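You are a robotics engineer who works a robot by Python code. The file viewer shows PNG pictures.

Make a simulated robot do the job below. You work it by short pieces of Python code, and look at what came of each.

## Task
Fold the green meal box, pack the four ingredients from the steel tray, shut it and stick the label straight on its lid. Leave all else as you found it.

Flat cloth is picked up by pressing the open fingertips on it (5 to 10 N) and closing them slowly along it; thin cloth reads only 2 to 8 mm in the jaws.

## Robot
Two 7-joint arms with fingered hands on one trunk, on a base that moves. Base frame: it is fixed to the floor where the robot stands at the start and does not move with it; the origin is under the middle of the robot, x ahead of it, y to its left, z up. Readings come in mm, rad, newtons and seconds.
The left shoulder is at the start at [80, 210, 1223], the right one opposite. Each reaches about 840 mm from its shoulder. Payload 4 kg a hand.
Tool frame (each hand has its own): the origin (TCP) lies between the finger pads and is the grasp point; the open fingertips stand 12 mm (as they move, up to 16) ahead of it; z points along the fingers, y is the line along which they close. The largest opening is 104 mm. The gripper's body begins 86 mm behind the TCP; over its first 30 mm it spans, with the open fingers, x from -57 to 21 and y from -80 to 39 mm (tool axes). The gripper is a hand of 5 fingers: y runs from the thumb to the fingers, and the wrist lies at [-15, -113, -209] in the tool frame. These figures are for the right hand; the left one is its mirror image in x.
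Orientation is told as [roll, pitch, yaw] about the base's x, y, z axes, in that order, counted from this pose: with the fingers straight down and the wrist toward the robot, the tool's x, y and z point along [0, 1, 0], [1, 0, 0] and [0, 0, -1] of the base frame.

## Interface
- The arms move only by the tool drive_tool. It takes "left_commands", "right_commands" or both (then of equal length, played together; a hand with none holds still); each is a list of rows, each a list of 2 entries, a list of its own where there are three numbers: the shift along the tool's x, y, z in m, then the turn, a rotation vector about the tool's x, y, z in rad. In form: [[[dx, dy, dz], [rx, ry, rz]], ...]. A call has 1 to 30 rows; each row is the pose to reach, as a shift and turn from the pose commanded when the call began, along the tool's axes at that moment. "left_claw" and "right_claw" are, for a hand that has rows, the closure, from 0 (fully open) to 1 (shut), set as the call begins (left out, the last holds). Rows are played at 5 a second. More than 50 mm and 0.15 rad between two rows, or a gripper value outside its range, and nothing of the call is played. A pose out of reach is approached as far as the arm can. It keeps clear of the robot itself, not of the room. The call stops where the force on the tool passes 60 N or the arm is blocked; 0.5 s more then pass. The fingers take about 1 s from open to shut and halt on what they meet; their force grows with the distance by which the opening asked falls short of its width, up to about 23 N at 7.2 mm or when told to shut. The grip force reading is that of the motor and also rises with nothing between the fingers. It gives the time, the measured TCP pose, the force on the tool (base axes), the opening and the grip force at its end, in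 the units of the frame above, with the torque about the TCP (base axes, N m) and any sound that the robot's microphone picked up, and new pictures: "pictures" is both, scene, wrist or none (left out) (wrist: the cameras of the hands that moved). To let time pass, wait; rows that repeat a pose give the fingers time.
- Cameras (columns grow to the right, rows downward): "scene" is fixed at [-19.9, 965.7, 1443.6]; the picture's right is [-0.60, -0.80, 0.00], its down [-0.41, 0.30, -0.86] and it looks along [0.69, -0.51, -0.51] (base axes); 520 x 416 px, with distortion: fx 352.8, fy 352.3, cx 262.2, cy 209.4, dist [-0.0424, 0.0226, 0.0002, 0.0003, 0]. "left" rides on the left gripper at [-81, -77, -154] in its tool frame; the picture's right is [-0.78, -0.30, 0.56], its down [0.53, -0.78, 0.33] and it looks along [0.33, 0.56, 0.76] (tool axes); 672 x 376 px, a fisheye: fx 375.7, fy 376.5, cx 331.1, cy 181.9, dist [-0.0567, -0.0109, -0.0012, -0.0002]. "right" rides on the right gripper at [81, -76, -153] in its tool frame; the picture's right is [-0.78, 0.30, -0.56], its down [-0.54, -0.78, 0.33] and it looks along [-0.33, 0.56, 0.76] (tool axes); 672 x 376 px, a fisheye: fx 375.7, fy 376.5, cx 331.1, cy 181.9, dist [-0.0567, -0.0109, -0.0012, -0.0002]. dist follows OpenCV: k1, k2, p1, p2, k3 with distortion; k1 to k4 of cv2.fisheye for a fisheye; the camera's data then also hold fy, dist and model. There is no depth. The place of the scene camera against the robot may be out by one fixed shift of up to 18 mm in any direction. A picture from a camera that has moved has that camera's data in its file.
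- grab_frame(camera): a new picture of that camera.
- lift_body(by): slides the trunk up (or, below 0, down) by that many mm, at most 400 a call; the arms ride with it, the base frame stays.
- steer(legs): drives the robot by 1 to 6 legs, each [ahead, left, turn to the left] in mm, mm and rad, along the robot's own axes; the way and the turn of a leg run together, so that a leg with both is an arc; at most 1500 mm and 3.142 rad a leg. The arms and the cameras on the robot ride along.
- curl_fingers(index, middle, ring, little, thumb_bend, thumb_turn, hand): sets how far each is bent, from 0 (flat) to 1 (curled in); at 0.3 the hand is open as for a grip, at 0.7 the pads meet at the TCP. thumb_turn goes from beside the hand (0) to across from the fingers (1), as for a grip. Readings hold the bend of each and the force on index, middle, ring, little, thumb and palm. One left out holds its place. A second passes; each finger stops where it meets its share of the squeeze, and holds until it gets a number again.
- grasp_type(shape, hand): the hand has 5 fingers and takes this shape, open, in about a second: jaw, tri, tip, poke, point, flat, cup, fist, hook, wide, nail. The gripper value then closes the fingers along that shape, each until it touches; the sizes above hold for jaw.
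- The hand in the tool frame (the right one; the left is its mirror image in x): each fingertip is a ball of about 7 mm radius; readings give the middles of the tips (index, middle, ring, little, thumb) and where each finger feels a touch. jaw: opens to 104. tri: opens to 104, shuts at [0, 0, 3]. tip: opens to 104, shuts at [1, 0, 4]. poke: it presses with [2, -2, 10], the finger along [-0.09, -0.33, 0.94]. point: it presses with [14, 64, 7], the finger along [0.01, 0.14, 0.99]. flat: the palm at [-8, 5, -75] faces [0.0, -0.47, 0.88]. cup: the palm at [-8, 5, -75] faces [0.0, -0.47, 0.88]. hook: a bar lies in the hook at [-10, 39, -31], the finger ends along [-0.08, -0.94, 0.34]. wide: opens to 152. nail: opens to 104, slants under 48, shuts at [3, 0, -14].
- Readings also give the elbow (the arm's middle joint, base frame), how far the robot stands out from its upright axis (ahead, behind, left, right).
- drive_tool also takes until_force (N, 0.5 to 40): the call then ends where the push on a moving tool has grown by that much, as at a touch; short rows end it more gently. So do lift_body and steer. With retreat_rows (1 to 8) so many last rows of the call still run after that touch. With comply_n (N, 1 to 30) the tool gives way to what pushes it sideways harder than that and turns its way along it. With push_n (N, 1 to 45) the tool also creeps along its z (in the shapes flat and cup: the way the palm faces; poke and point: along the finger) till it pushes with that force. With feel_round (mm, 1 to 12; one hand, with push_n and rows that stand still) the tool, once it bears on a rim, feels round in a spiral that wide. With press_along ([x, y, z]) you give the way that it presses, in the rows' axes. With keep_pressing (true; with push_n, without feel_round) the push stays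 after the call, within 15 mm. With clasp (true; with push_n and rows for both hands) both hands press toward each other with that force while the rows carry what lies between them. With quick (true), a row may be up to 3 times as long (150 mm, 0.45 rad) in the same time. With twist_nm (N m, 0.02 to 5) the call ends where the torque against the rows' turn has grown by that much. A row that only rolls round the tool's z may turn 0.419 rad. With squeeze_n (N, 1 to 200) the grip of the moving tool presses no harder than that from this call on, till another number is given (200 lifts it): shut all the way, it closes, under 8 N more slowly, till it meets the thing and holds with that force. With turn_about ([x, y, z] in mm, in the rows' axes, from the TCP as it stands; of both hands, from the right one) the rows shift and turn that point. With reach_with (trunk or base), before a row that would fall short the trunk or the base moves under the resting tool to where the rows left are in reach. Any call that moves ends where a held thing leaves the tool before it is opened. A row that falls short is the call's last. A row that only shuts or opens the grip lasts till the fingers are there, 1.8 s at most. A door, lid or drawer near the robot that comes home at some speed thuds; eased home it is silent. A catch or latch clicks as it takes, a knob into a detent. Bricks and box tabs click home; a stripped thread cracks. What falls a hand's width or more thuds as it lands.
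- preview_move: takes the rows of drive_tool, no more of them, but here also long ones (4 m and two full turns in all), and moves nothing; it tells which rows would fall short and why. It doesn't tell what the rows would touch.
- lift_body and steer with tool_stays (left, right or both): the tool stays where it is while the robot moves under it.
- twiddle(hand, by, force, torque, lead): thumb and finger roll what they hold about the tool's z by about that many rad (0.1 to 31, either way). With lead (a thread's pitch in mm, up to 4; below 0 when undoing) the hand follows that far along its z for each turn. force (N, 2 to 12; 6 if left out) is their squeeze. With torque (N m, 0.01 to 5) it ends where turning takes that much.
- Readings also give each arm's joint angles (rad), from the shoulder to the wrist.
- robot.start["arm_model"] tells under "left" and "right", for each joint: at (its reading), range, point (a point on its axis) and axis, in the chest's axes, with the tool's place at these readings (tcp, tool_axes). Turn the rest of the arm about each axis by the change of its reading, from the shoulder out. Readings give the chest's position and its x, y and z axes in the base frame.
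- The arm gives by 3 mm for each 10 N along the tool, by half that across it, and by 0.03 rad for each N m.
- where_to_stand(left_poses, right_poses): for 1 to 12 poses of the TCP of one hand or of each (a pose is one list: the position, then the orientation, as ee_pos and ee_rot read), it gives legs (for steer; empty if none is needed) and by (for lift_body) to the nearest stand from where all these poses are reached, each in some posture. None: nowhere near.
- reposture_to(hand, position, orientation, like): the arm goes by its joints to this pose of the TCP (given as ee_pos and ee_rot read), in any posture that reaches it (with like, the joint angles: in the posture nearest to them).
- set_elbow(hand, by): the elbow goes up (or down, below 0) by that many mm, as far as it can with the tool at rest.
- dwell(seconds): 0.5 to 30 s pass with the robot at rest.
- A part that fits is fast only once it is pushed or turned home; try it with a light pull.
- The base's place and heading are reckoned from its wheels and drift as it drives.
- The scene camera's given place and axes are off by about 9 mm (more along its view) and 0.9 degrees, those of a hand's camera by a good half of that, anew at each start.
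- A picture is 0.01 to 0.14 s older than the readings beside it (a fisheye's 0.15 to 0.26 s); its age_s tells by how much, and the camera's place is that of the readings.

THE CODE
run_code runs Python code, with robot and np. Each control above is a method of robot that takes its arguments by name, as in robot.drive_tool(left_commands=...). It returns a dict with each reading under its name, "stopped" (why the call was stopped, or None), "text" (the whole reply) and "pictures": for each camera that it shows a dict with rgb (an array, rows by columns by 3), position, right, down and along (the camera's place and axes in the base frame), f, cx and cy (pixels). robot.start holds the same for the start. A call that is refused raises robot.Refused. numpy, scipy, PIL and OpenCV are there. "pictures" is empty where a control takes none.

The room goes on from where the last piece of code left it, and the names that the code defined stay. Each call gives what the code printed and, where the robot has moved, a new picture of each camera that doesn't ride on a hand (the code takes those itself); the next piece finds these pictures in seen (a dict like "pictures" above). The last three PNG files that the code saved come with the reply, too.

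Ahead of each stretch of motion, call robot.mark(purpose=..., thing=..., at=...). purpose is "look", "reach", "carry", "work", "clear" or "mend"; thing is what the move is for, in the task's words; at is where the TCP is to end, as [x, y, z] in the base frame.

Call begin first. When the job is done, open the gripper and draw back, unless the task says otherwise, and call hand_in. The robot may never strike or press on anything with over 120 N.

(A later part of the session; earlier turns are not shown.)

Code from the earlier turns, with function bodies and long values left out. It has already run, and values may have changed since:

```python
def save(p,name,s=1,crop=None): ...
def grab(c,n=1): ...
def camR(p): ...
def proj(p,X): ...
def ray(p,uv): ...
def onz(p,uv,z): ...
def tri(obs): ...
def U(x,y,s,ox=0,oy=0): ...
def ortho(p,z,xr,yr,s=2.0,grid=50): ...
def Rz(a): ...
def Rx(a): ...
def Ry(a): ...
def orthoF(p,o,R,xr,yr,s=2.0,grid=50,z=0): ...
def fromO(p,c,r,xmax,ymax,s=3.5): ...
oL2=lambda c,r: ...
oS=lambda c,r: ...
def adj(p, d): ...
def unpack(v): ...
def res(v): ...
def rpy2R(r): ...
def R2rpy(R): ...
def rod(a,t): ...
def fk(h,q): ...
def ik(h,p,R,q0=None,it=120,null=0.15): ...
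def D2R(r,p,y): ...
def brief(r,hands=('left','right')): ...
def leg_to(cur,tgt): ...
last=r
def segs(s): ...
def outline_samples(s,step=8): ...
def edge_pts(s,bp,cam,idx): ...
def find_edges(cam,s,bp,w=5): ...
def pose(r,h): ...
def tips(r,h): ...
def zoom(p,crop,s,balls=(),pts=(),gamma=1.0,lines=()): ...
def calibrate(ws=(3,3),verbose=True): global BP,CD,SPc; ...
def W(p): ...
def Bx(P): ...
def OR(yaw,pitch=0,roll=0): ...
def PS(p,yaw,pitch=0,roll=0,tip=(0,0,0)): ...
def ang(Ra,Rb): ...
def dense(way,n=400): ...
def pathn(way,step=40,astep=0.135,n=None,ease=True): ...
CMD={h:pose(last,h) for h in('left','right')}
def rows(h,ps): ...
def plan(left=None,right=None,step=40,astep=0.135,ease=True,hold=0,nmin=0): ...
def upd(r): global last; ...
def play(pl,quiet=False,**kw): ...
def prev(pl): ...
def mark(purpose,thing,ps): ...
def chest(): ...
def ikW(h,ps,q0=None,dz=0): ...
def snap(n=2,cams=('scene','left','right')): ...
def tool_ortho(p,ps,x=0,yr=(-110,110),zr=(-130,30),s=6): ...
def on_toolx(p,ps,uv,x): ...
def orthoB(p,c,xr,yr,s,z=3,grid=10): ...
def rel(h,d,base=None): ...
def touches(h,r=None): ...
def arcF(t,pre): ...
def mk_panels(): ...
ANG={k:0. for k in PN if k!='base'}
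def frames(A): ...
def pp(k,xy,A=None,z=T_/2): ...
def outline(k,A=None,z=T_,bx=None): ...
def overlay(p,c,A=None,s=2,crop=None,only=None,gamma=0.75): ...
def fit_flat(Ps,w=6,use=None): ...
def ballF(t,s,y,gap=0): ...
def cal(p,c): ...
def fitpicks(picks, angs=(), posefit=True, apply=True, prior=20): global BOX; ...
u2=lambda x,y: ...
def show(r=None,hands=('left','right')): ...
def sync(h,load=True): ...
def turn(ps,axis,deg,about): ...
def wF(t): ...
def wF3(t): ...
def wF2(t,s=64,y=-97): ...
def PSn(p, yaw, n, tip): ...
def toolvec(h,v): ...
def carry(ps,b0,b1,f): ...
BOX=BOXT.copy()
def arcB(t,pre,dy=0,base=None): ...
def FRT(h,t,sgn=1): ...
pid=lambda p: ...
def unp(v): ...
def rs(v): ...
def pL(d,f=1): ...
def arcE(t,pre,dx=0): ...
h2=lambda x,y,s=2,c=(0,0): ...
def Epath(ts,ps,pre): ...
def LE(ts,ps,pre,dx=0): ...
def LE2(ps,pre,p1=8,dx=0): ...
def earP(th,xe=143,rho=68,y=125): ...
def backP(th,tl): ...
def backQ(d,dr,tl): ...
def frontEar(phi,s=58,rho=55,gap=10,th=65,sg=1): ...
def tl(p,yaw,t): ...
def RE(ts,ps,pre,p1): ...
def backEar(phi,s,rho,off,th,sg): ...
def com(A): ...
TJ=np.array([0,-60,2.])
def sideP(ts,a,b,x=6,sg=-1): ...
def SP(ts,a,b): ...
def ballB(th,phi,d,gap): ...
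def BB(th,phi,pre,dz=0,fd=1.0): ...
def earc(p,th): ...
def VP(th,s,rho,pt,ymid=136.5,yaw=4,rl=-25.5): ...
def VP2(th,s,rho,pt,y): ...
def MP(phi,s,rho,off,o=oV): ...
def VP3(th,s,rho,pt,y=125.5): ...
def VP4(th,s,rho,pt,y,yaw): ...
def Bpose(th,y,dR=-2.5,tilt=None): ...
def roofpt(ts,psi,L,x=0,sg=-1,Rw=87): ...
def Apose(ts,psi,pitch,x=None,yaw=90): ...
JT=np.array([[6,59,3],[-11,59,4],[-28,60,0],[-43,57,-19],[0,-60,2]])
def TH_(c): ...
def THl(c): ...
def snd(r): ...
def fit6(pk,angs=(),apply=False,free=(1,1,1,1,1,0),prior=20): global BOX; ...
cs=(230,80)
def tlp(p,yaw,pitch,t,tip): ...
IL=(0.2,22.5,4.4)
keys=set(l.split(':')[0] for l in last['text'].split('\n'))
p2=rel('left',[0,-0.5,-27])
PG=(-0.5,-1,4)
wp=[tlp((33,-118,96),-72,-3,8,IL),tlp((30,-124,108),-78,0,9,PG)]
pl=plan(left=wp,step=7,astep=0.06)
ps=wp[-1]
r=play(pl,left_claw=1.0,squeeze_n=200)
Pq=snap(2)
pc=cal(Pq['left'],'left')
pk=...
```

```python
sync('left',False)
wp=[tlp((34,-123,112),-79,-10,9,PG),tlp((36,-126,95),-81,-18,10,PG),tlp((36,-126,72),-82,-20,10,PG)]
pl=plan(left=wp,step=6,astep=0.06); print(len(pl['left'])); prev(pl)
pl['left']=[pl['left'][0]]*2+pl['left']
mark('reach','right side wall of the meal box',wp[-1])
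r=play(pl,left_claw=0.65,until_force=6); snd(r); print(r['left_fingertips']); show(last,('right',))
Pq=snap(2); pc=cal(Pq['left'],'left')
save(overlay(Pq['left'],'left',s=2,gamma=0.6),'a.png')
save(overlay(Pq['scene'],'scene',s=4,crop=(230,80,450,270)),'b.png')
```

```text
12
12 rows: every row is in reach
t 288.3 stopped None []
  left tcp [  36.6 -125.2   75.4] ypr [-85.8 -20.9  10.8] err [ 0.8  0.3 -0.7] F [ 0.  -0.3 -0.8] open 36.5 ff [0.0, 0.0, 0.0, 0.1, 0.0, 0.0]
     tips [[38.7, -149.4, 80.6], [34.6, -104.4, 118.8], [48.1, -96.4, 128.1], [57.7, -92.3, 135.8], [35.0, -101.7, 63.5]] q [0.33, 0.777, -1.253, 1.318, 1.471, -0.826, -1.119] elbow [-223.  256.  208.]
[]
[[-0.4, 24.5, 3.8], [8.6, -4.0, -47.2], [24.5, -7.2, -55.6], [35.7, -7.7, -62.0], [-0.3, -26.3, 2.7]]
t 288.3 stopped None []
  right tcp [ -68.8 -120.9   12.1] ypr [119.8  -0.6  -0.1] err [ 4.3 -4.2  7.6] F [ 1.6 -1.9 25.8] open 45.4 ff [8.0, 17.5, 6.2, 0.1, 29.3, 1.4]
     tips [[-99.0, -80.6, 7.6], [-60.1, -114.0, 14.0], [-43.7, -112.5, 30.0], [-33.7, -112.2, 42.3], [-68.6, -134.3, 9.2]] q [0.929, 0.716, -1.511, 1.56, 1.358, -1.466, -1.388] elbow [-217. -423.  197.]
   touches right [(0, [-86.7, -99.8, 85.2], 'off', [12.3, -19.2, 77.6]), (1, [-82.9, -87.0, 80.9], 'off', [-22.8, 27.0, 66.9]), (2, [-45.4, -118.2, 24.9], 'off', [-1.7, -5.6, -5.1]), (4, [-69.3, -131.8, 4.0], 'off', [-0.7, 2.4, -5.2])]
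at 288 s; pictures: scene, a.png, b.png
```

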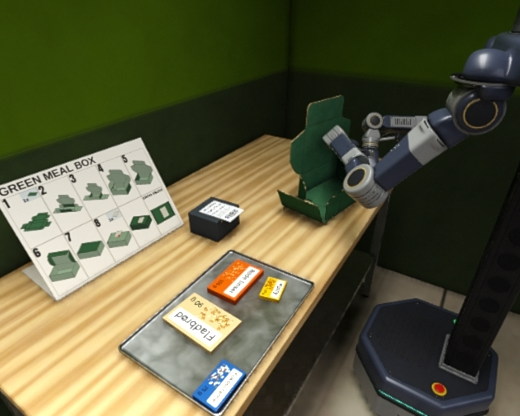

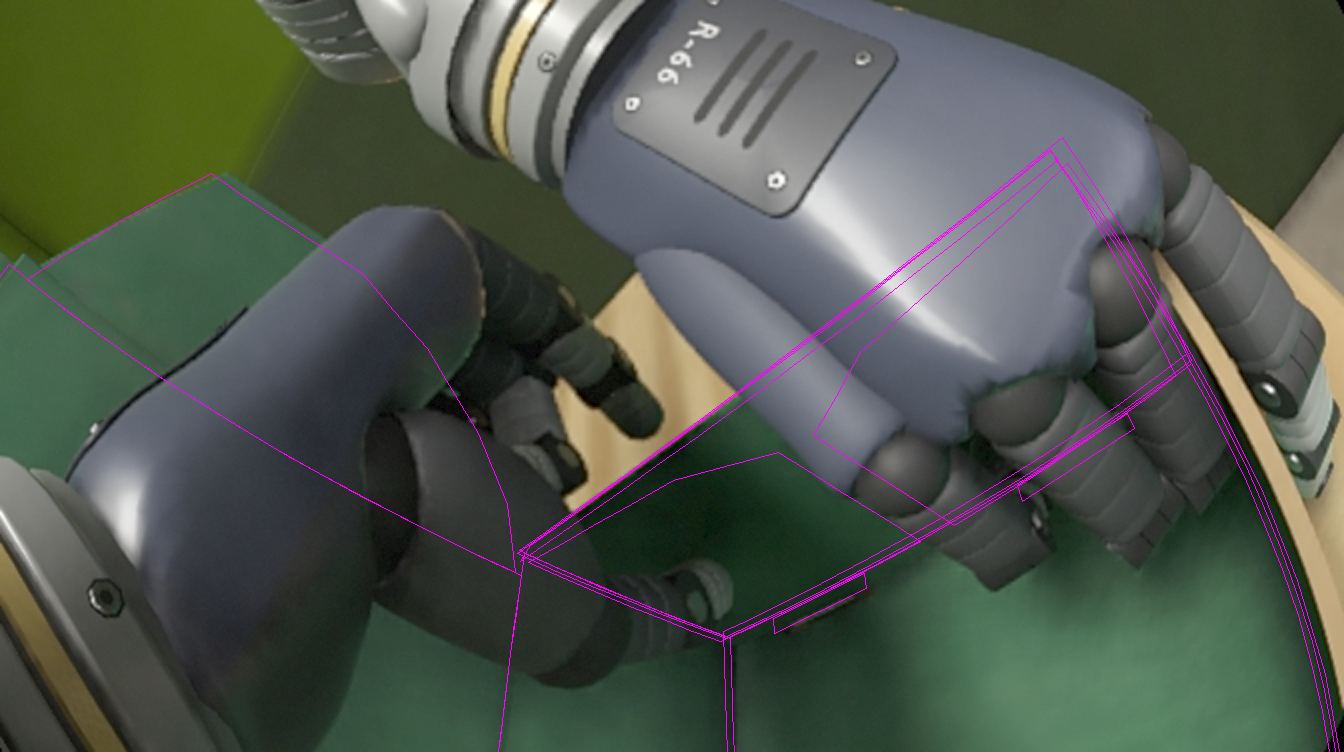

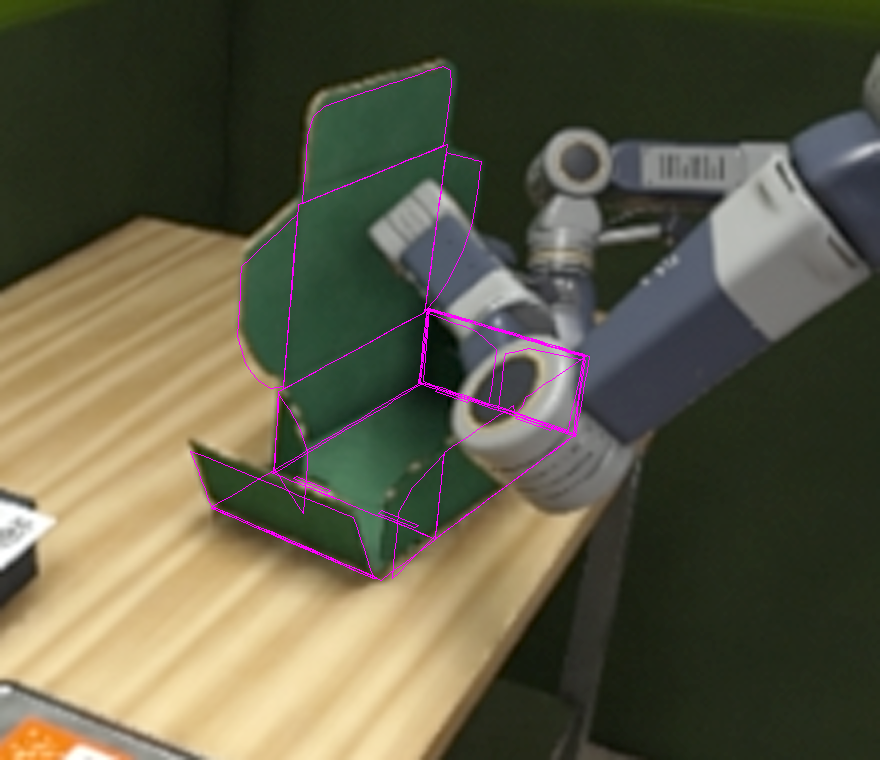

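```python
p2=rel('left',[0,0,-36])
pl=plan(left=[p2],step=2.2,ease=False); print(len(pl['left']))
mark('work','top of the right side wall of the meal box',p2)
r=play(pl,left_claw=1.0,squeeze_n=8,until_force=38); show(last,('right',)); snd(r); print(r['left_fingertips'],r['left_bend'])
def extra(r): print([l for l in r['text'].split('\n') if l.split(':')[0] not in keys and 'mean' not in l and 'touch' not in l and 'allow a turn' not in l])
extra(r)
Pq=snap(2)
save(zoom(cal(Pq['left'],'left'),(200,60,520,376),3,gamma=0.6),'a.png')
```

```text
17
t 291.9 stopped None []
  left tcp [  37.3 -125.6   57.7] ypr [-85.8 -21.5  11.6] err [-1.5  2.5  9.2] F [-2.9  5.4 32.4] open 7.3 ff [8.4, 19.4, 0.1, 0.1, 14.5, 0.0]
     tips [[37.7, -135.9, 56.8], [31.5, -102.8, 113.0], [46.3, -94.8, 119.6], [56.6, -90.4, 125.7], [37.8, -116.5, 53.2]] q [0.325, 0.744, -1.26, 1.272, 1.501, -0.787, -1.199] elbow [-228.  251.  200.]
   touches left [(0, [38.2, -130.4, 57.3], 'off', [0.5, 5.5, 0.6]), (1, [40.5, -125.7, 89.6], 'off', [9.0, -22.9, -23.4]), (4, [38.8, -122.8, 52.9], 'off', [0.9, -6.3, -0.3])]
t 291.9 stopped None []
  right tcp [ -68.8 -121.    12. ] ypr [119.6  -0.6  -0.1] err [ 4.3 -4.3  7.5] F [ 5.3 -3.  25.1] open 45.6 ff [7.9, 16.1, 6.3, 0.0, 30.8, 1.5]
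     tips [[-98.9, -80.6, 7.5], [-60.1, -114.1, 13.9], [-43.7, -112.7, 29.9], [-33.7, -112.4, 42.2], [-69.3, -132.8, 8.8]] q [0.925, 0.717, -1.508, 1.548, 1.361, -1.466, -1.393] elbow [-217. -421.  194.]
   touches right [(0, [-86.2, -99.6, 85.5], 'off', [12.7, -19.1, 78.0]), (1, [-83.6, -86.9, 81.9], 'off', [-23.6, 27.2, 67.9]), (2, [-45.6, -119.3, 25.6], 'off', [-2.0, -6.6, -4.3]), (4, [-69.7, -131.1, 5.4], 'off', [-0.4, 1.7, -3.4])]
[]
[[-1.3, 9.3, 4.5], [8.0, -1.2, -59.5], [24.8, -5.2, -64.9], [36.6, -6.3, -69.7], [1.0, -10.0, 1.1]] [0.67, 1.0, 1.0, 1.0, 0.66, 1.0]
[]
at 292 s; pictures: scene, a.png
```

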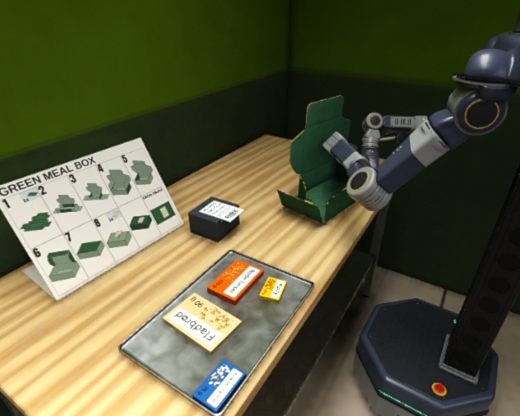

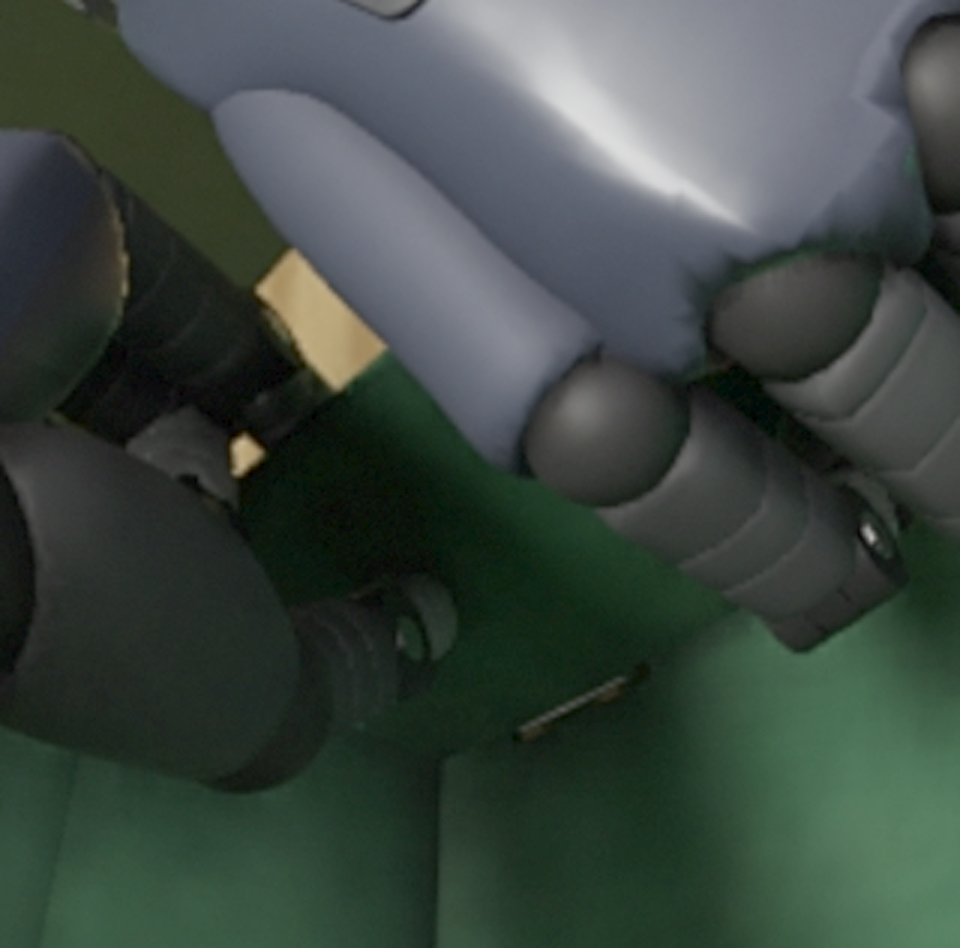

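```python
p2=rel('left',[0,1,-10])
pl=plan(left=[p2],step=1.2,ease=False); print(len(pl['left']))
r=play(pl,until_force=21); show(last,('right',)); snd(r); print(r['left_fingertips'],r['left_bend']); extra(r)
Pq=snap(2)
save(zoom(cal(Pq['left'],'left'),(200,60,520,376),3,gamma=0.6),'a.png')
```

```text
9
t 294.0 stopped None []
  left tcp [  36.6 -124.2   55.2] ypr [-85.8 -22.   11.9] err [-2.1  2.3 12.1] F [-4.6  1.1 43.6] open 7.3 ff [10.7, 31.1, 0.0, 0.1, 12.8, 0.0]
     tips [[37.3, -135.8, 55.1], [30.9, -101.2, 110.1], [45.2, -93.0, 116.9], [55.5, -88.5, 123.1], [37.2, -115.2, 50.6]] q [0.326, 0.735, -1.255, 1.264, 1.511, -0.785, -1.223] elbow [-230.  255.  197.]
   touches left [(0, [37.4, -129.7, 55.4], 'off', [0.1, 6.1, 0.3]), (1, [39.0, -123.2, 87.6], 'off', [8.0, -22.0, -22.5]), (4, [38.2, -120.8, 50.2], 'off', [1.1, -5.6, -0.4])]
t 294.0 stopped None []
  right tcp [ -68.9 -121.4   11.9] ypr [119.5  -0.3  -0. ] err [ 4.2 -4.7  7.4] F [ 6.6 -1.9 23.8] open 45.2 ff [8.2, 14.3, 6.1, 0.0, 32.8, 1.9]
     tips [[-98.9, -80.9, 7.2], [-60.1, -114.5, 13.8], [-44.0, -113.1, 27.8], [-33.8, -112.7, 42.1], [-69.4, -133.2, 8.8]] q [0.922, 0.719, -1.506, 1.546, 1.36, -1.464, -1.389] elbow [-217. -421.  194.]
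   touches right [(0, [-86.8, -99.4, 85.4], 'off', [12.0, -18.5, 78.3]), (1, [-83.2, -87.2, 81.5], 'off', [-23.0, 27.4, 67.7]), (2, [-45.3, -119.2, 23.7], 'off', [-1.4, -6.1, -4.1]), (4, [-70.1, -132.9, 5.0], 'off', [-0.7, 0.3, -3.8])]
[]
[[-1.1, 10.7, 4.3], [8.4, -1.1, -59.2], [24.8, -5.2, -64.9], [36.6, -6.3, -69.7], [1.0, -10.0, 1.1]] [0.67, 1.0, 1.0, 1.0, 0.66, 1.0]
[]
at 294 s; pictures: scene, a.png
```

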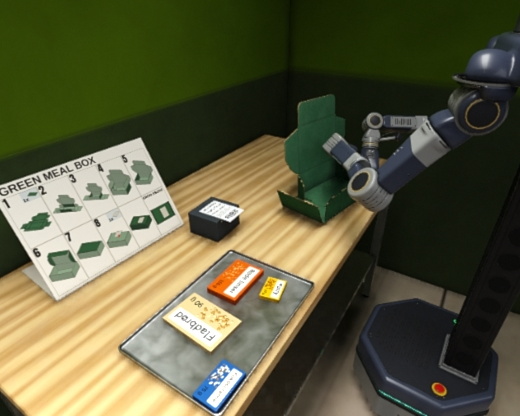

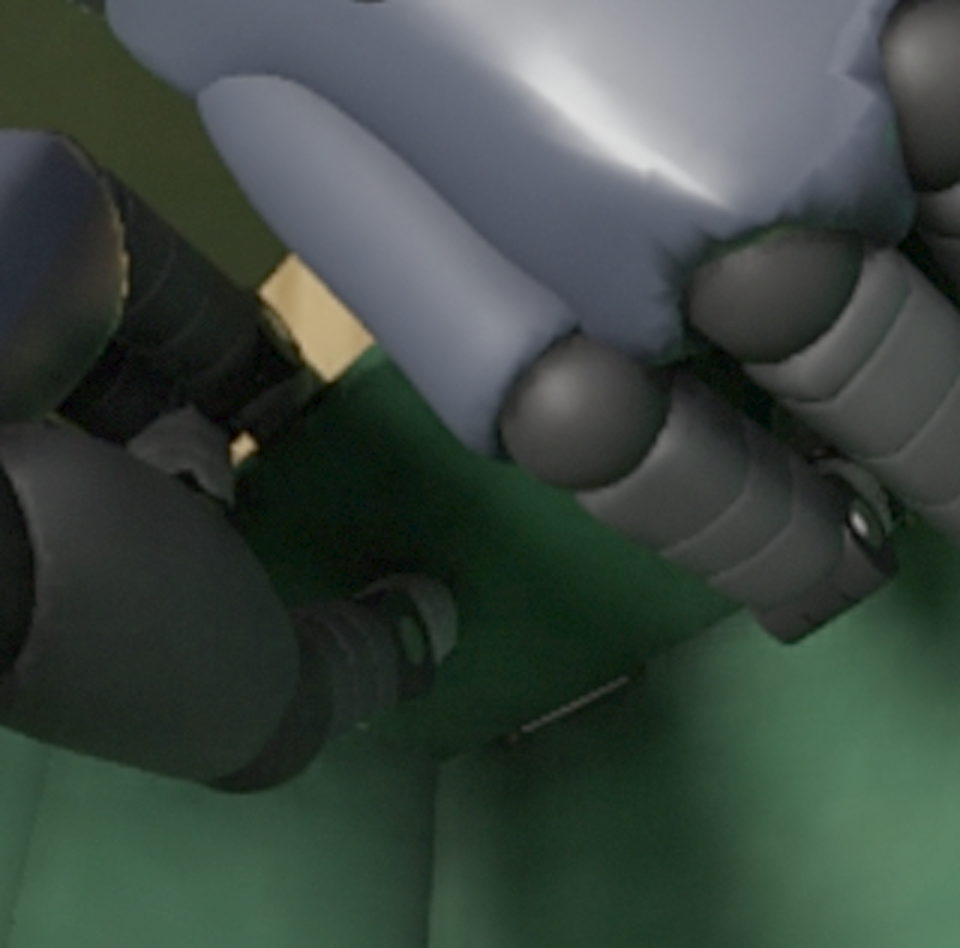

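```python
save(overlay(Pq['scene'],'scene',s=4,crop=(230,80,450,270)),'b.png')
save(overlay(Pq['right'],'right',s=2),'c.png')
save(overlay(Pq['left'],'left',s=2,gamma=0.6),'a.png')
```

```text
at 294 s; pictures: b.png, c.png, a.png
```

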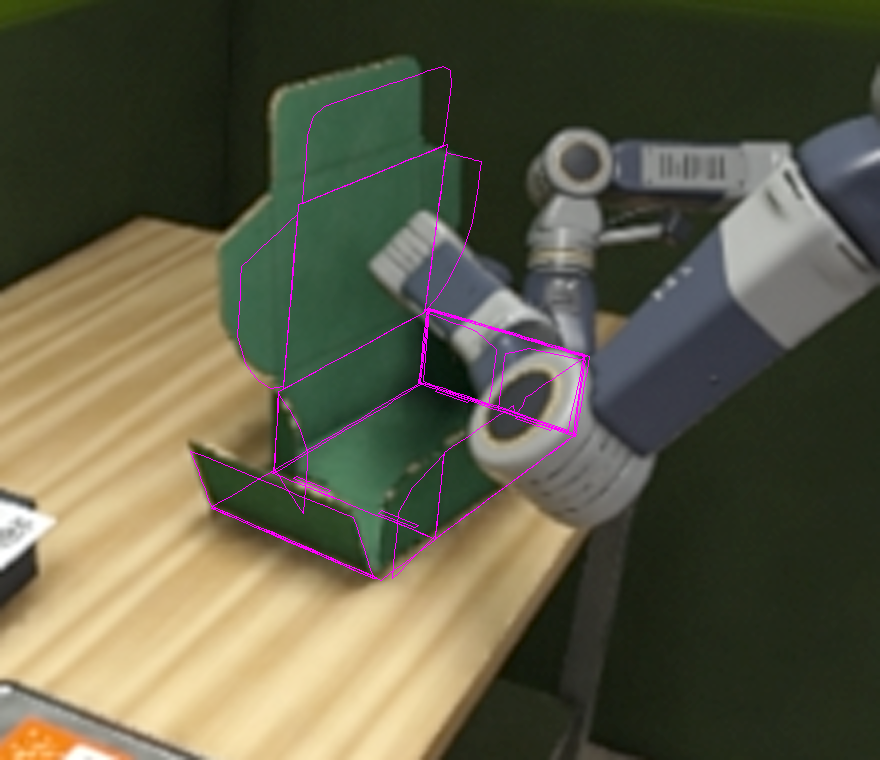

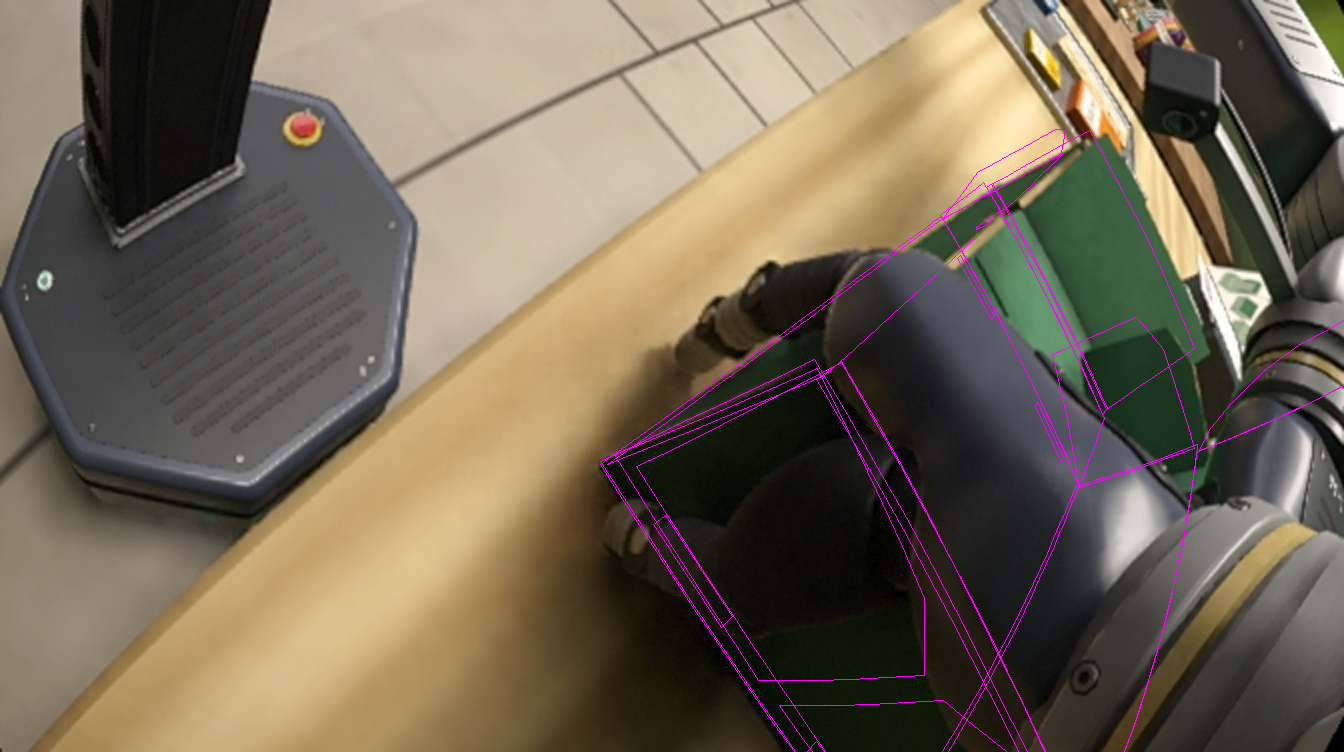

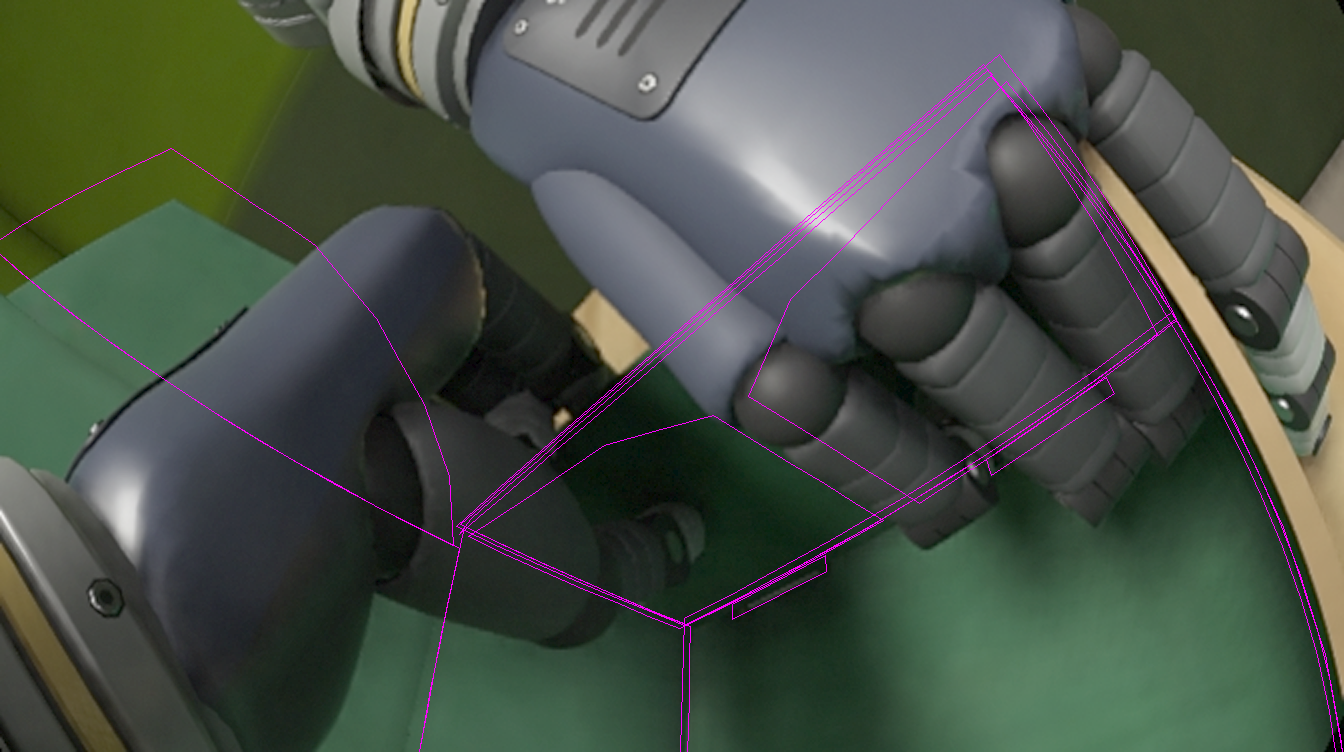

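```python
p2=rel('left',[0,-1,-8])
pl=plan(left=[p2],step=1.0,ease=False); print(len(pl['left']))
r=play(pl,until_force=12); show(last,('right',)); snd(r); print(r['left_fingertips'],r['left_bend']); extra(r)
Pq=snap(2)
save(zoom(cal(Pq['left'],'left'),(320,240,460,340),7,gamma=0.5),'a.png')
save(overlay(Pq['scene'],'scene',s=4,crop=(230,80,450,270)),'b.png')
```

```text
9
t 296.5 stopped stopped in row 9 (left hand): the force on the tool changed by as much as was asked; the commanded pose now lies on the row's line, as far along as the tool got ['heard: click, click']
  left tcp [  42.  -125.7   56.1] ypr [-85.8 -22.1  12.3] err [-0.1  0.   1.6] F [ 0.7 -1.6  6.4] open 6.4 ff [10.5, 3.3, 0.1, 0.0, 9.3, 0.0]
     tips [[42.5, -135.0, 55.5], [36.2, -102.1, 110.1], [50.1, -94.3, 117.8], [60.3, -89.8, 124.0], [42.2, -116.1, 50.8]] q [0.328, 0.726, -1.241, 1.278, 1.491, -0.787, -1.216] elbow [-229.  252.  194.]
   touches left [(0, [42.4, -131.9, 54.9], 'off', [-0.1, 3.1, -0.7]), (1, [45.1, -124.2, 87.3], 'off', [8.8, -22.2, -22.8]), (4, [42.7, -121.3, 50.8], 'off', [0.5, -5.2, 0.1])]
t 296.5 stopped stopped in row 9 (left hand): the force on the tool changed by as much as was asked; the commanded pose now lies on the row's line, as far along as the tool got ['heard: click, click']
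  right tcp [ -64.5 -121.1   11.7] ypr [119.1   0.3   0.3] err [ 8.5 -4.3  7.2] F [1.8 1.9 3.9] open 44.8 ff [9.4, 15.0, 7.0, 0.1, 16.0, 1.5]
     tips [[-94.3, -80.5, 6.4], [-55.8, -114.1, 12.7], [-39.4, -110.9, 28.1], [-29.4, -112.2, 41.7], [-65.2, -132.9, 8.7]] q [0.911, 0.728, -1.501, 1.555, 1.353, -1.47, -1.367] elbow [-210. -421.  195.]
   touches right [(0, [-82.6, -98.4, 84.8], 'off', [11.7, -17.9, 78.3]), (1, [-78.2, -86.1, 80.1], 'off', [-22.3, 28.0, 67.4]), (2, [-41.1, -118.9, 23.8], 'off', [-1.6, -8.0, -4.2]), (4, [-63.9, -128.0, 8.9], 'off', [1.3, 4.9, 0.2])]
['heard: click, click']
[[-1.0, 8.4, 3.9], [8.7, -1.9, -58.5], [24.8, -5.2, -64.9], [36.6, -6.3, -69.7], [0.6, -10.9, 1.5]] [0.67, 1.0, 1.0, 1.0, 0.67, 1.0]
['heard: click, click', "stopped in row 9 (left hand): the force on the tool changed by as much as was asked; the commanded pose now lies on the row's line, as far along as the tool got"]
at 296 s; pictures: scene, a.png, b.png
```

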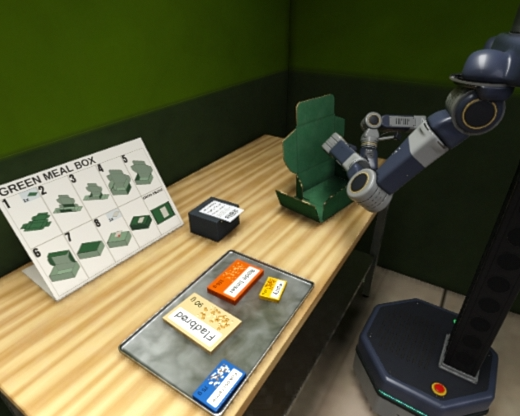

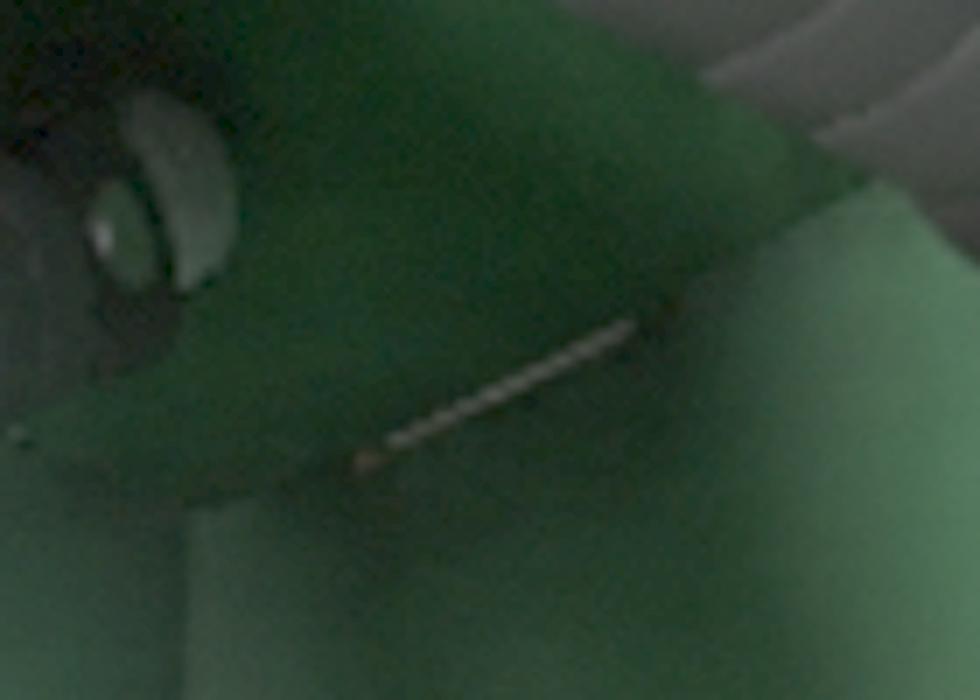

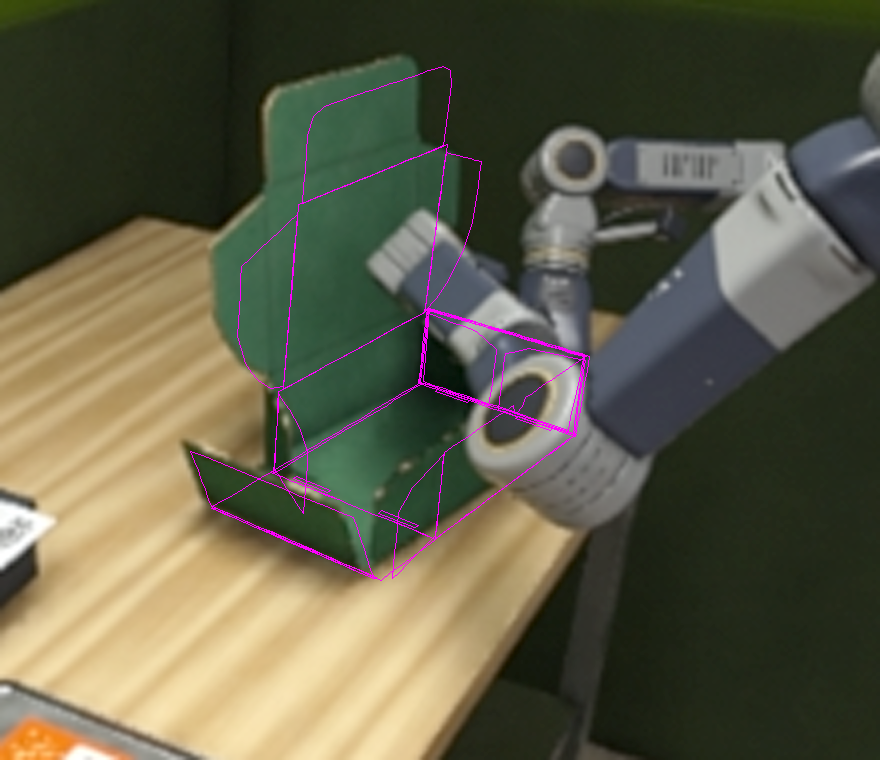

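```python
sync('left',False); sync('right',False)
ANG.update(sideR=90,topR=90,inR=90,back=85.5,efR=90,ebR=90)
mark('clear','right side wall of the meal box',rel('right',[0,0,85]))
r=play(plan(left=[rel('left',[0,0,-4])],step=4,ease=False),quiet=True)
r=robot.curl_fingers(index=0.22,middle=0.66,ring=0.66,little=0.6,thumb_bend=0.5,hand='right'); upd(r); show(); print(r['right_bend'],r['right_fingertips']); extra(r)
```

```text
t 298.3 stopped None []
  left tcp [  42.1 -125.4   55.8] ypr [-85.8 -22.5  12.5] err [0.2 0.3 3.7] F [-0.9  2.2 13.3] open 6.7 ff [8.4, 8.5, 0.0, 0.0, 10.8, 0.1]
     tips [[42.7, -134.7, 55.3], [35.4, -100.6, 110.1], [50.0, -93.7, 117.3], [60.2, -89.2, 123.6], [42.3, -115.8, 50.4]] q [0.328, 0.719, -1.237, 1.272, 1.497, -0.784, -1.232] elbow [-232.  250.  196.]
     mean F [-0.92  1.51 13.62]
   touches left [(0, [41.7, -130.8, 55.5], 'off', [-1.0, 3.9, 0.2]), (1, [44.8, -123.1, 86.9], 'off', [9.4, -22.5, -23.3]), (4, [43.3, -121.5, 50.1], 'off', [1.0, -5.7, -0.3])]
  right tcp [ -64.4 -122.6   13.4] ypr [118.7   0.2  -0.2] err [ 0.1 -1.5  1.7] F [ 2.1 -1.3  5. ] open 98.9 ff [6.7, 15.3, 0.1, 0.0, 0.0, 0.7]
     tips [[-106.4, -62.0, 18.7], [-57.9, -107.1, 11.6], [-47.7, -98.0, 16.9], [-36.0, -90.6, 29.9], [-44.5, -158.7, 11.4]] q [0.925, 0.721, -1.504, 1.557, 1.349, -1.464, -1.374] elbow [-217. -424.  195.]
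     mean F [ 1.96 -0.73  4.6 ]
   touches right [(0, [-82.8, -99.6, 85.6], 'off', [23.5, -37.6, 66.9]), (1, [-77.7, -82.1, 59.4], 'off', [-19.8, 25.0, 47.8])]
[0.21, 0.69, 0.68, 0.7, 0.48, 1.0] [[7.7, 73.3, -5.5], [-13.1, 10.5, 1.8], [-26.5, 13.6, -3.5], [-40.3, 14.4, -16.4], [-0.1, -41.2, 2.1]]
[]
at 298 s; pictures: scene
```

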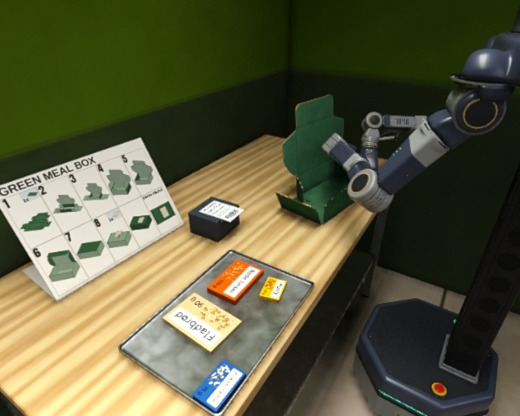

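```python
a=turn(CMD['right'],(0,0,1),-11,(-82,-98,80)); a=rel('right',[1,2,3],a)
b=rel('right',[0,0,30],a); c=rel('right',[0,0,88],a)
pa=plan(right=[a],step=3,astep=0.07,ease=False)['right']
old=CMD['right']; CMD['right']=a; pb=plan(right=[c],step=10,ease=False)['right']; CMD['right']=old
r=play({'right':pa}); print(r['right_finger forces'])
if max(r['right_finger forces'][:2])<7:
    r=play(plan(right=[c],step=14)); show(last,('left',))
extra(r)
Pq=snap(2)
save(overlay(Pq['right'],'right',s=2),'c.png')
save(overlay(Pq['left'],'left',s=2,gamma=0.6),'a.png')
```

```text
t 299.3 stopped stopped in row 3 (right hand): the held thing left the tool; the commanded pose is now the measured one []
  right tcp [ -66.8 -122.9   12.6] ypr [113.8  -0.3  -0.1] err [0. 0. 0.] F [-0.7  1.2  0. ] open 82.9 ff [2.5, 3.2, 0.1, 0.0, 0.0, 0.1]
     tips [[-100.4, -65.1, 11.9], [-59.2, -110.9, 10.6], [-48.0, -99.8, 16.2], [-37.3, -86.8, 25.9], [-55.9, -154.4, 9.9]] q [0.988, 0.686, -1.518, 1.606, 1.307, -1.445, -1.306] elbow [-231. -424.  186.]
   touches right [(0, [-82.2, -98.3, 84.1], 'off', [18.2, -33.2, 72.2]), (1, [-75.8, -87.1, 71.8], 'off', [-16.6, 23.8, 61.2])]
[2.5, 3.2, 0.1, 0.0, 0.0, 0.1]
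t 301.3 stopped None []
  right tcp [ -68.7 -122.5  102.7] ypr [108.1   0.5   0.3] err [-0.5 -0.5  0. ] F [0.2 0.4 0.5] open 86.1 ff [0.1, 0.0, 0.1, 0.1, 0.0, 0.0]
     tips [[-96.4, -61.4, 102.9], [-62.2, -107.8, 98.6], [-47.3, -101.4, 103.0], [-35.8, -87.9, 113.9], [-59.6, -155.5, 100.5]] q [0.946, 0.801, -1.379, 1.81, 1.384, -1.546, -1.0] elbow [-205. -436.  212.]
t 301.3 stopped None []
  left tcp [  42.6 -126.2   56. ] ypr [-85.7 -22.5  12.5] err [ 0.6 -0.5  3.9] F [ 0.9 -1.1  4. ] open 6.7 ff [8.7, 2.2, 0.1, 0.1, 8.6, 0.0]
     tips [[43.1, -136.8, 55.8], [35.6, -102.0, 110.4], [50.4, -94.5, 117.5], [60.6, -89.9, 123.8], [42.8, -116.6, 50.6]] q [0.328, 0.719, -1.236, 1.274, 1.491, -0.784, -1.229] elbow [-235.  249.  193.]
   touches left [(0, [43.2, -131.8, 54.7], 'off', [0.1, 5.0, -1.0]), (1, [46.2, -124.0, 86.9], 'off', [10.6, -22.0, -23.5]), (4, [43.6, -122.1, 50.7], 'off', [0.9, -5.5, 0.1])]
[]
at 301 s; pictures: scene, c.png, a.png
```

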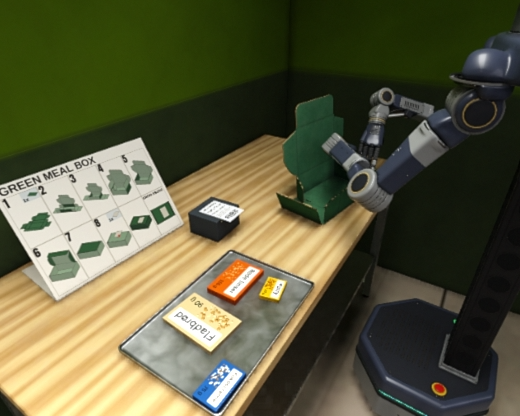

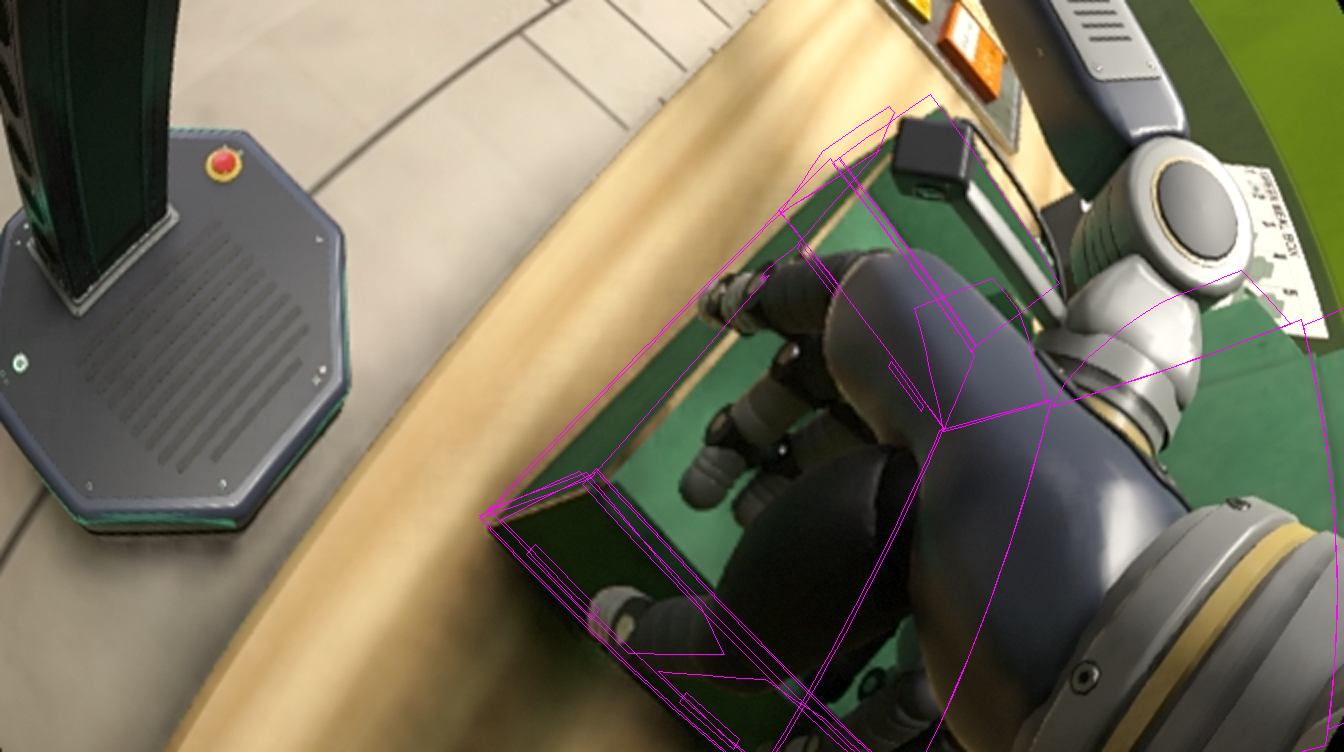

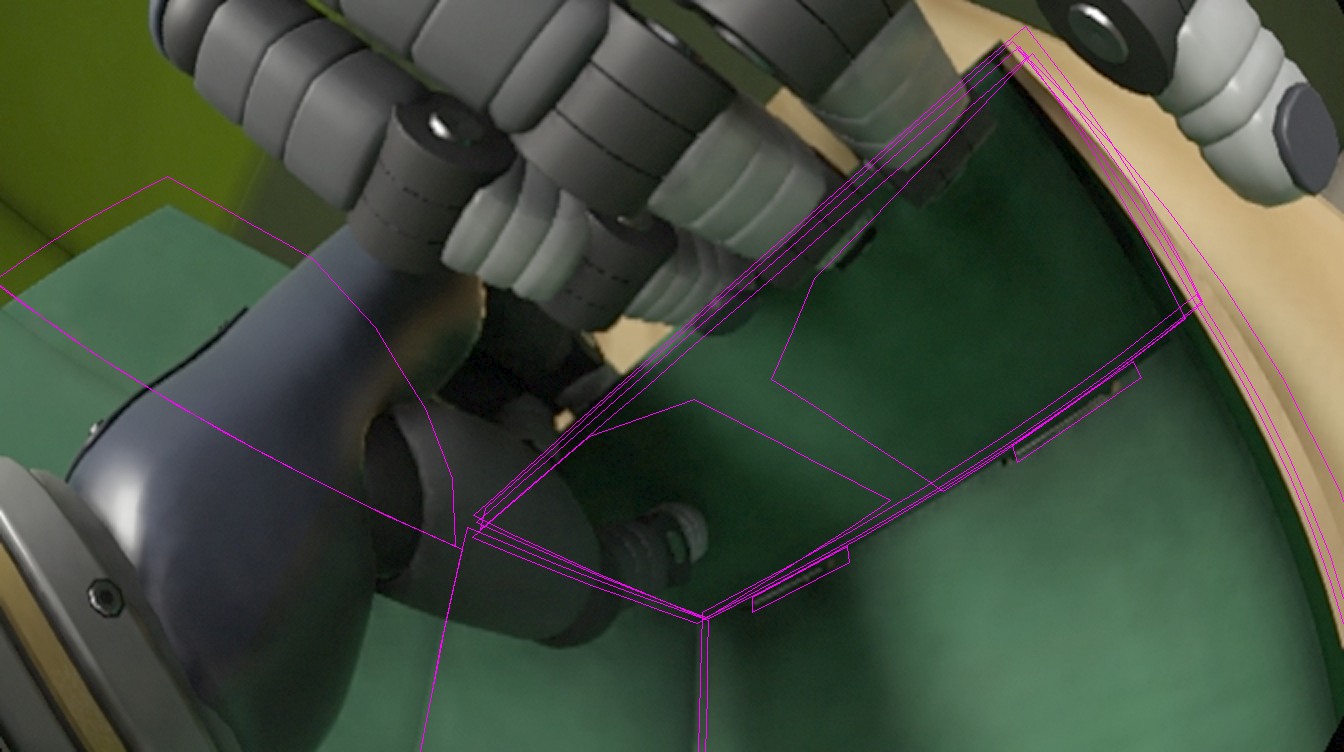

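```python
sync('left',False); sync('right',False)
print(np.degrees(BOX[3]))
JTL=JT*np.array([-1,1,1])
lw=[tlp((38,-122,100),-82,-18,10,PG),tlp((15,-60,135),-70,-15,8,PG),PS((-30,80,150),-35,-20),PS((-110,172,115),0,-28,0,TJ)]
pl=plan(left=lw,step=35,astep=0.13); prev(pl)
for th,yaw,pit in [((-110,172,55),0,-28),((-60,172,55),0,0),((-60,58,55),0,0)]:
    ps=PS(th,yaw,pit,0,TJ); o=ikW('left',ps); print(th,o[0].round(2),round(o[1],2),o[3][3].round(0),[Bx(ps[0]+ps[1]@t).round(0).tolist() for t in JTL[:4]])
FR=(-11,59,4)
pin=PS((0,-55,10),90,10,0,FR); print([Bx(pin[0]+pin[1]@t).round(0).tolist() for t in JT], Bx(pin[0]+pin[1]@np.array([-8,5,-75])).round(0), Bx(pin[0]+pin[1]@np.array([-8,-10,-83])).round(0))
```

```text
10.296136518662493
15 rows: every row is in reach
(-110, 172, 55) [ 1.54  1.07 -2.45  2.14 -0.63 -0.8   1.6 ] 0.0 [-438.  414.  294.] [[-4.0, 166.0, 110.0], [-4.0, 183.0, 109.0], [-5.0, 200.0, 113.0], [-17.0, 215.0, 128.0]]
(-60, 172, 55) [ 0.43  0.15 -0.47  1.86  0.12 -1.35 -0.07] 0.03 [-379.  168.  126.] [[59.0, 166.0, 54.0], [59.0, 183.0, 53.0], [60.0, 200.0, 57.0], [57.0, 215.0, 76.0]]
(-60, 58, 55) [ 0.05  0.17 -0.49  1.84 -0.11 -1.37  0.31] 0.0 [-364.  162.  126.] [[59.0, 52.0, 54.0], [59.0, 69.0, 53.0], [60.0, 86.0, 57.0], [57.0, 101.0, 76.0]]
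[[-17.0, -55.0, 11.0], [0.0, -55.0, 10.0], [17.0, -53.0, 14.0], [32.0, -53.0, 33.0], [-11.0, -172.0, 33.0]] [ -3. -94.  97.] [  -3. -108.  108.]
at 301 s; pictures: scene
```

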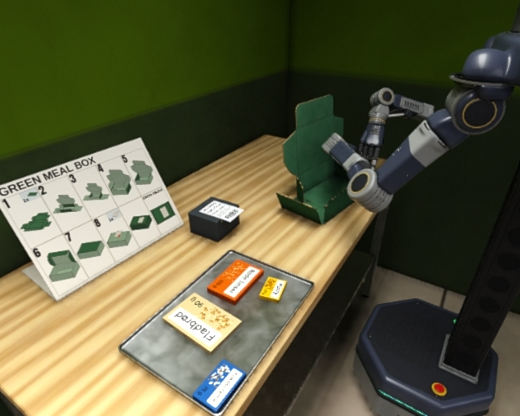

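```python
mark('clear','right side wall of the meal box',lw[0])
r=robot.drive_tool(left_commands=[[[0,0,0],[0,0,0]]],left_claw=0.6); upd(r); sync('left',False)
lw=[tlp((40,-122,101),-84,-18,7,PG),tlp((32,-50,122),-76,-16,6,PG),PS((-25,85,145),-38,-20),PS((-112,172,112),0,-28,0,TJ)]
pl=plan(left=lw,step=35,astep=0.13); n=len(pl['left'])
rh=PS((0,-55,108),90,8,0,FR)
pr_=plan(right=[PS((-35,-55,112),96,5,0,FR),rh],step=16,astep=0.1)['right']; print(n,len(pr_))
pl['right']=[CMD['right']]*(n-len(pr_))+pr_
prev(pl)
mark('reach','left front ear of the meal box',lw[-1])
r=play(pl); extra(r)
Pq=snap(2)
save(overlay(Pq['right'],'right',s=2),'c.png')
save(overlay(Pq['left'],'left',s=2),'a.png')
save(overlay(Pq['scene'],'scene',s=4,crop=(230,80,450,270)),'b.png')
```

```text
15 6
15 rows: every row is in reach
t 307.2 stopped None []
  left tcp [-58.1 174.3 140.5] ypr [  0.  -27.6   0.3] err [ 1.8  2.3 -1.4] F [-0.   0.4  1.5] open 40.3 ff [0.0, 0.0, 0.0, 0.1, 0.1, 0.0]
     tips [[-31.7, 174.6, 150.3], [-83.9, 183.3, 180.6], [-90.3, 199.0, 186.6], [-94.1, 210.9, 192.1], [-82.6, 174.9, 123.6]] q [1.861, 0.843, -2.286, 2.306, -0.169, -0.749, 0.869] elbow [-507.  356.  233.]
  right tcp [ -12.1 -110.6  120.1] ypr [90.   8.3 -0.1] err [-1.1  2.3 -0.1] F [-0.2  0.1  0.3] open 86.1 ff [0.0, 0.1, 0.0, 0.1, 0.1, 0.0]
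     tips [[-19.5, -44.6, 111.2], [-1.3, -99.4, 114.6], [14.8, -97.2, 118.8], [29.9, -86.7, 128.4], [-13.6, -144.8, 122.5]] q [0.773, 0.92, -1.286, 1.74, 1.241, -1.494, -0.632] elbow [-160. -425.  236.]
[]
at 307 s; pictures: scene, c.png, a.png, b.png
```

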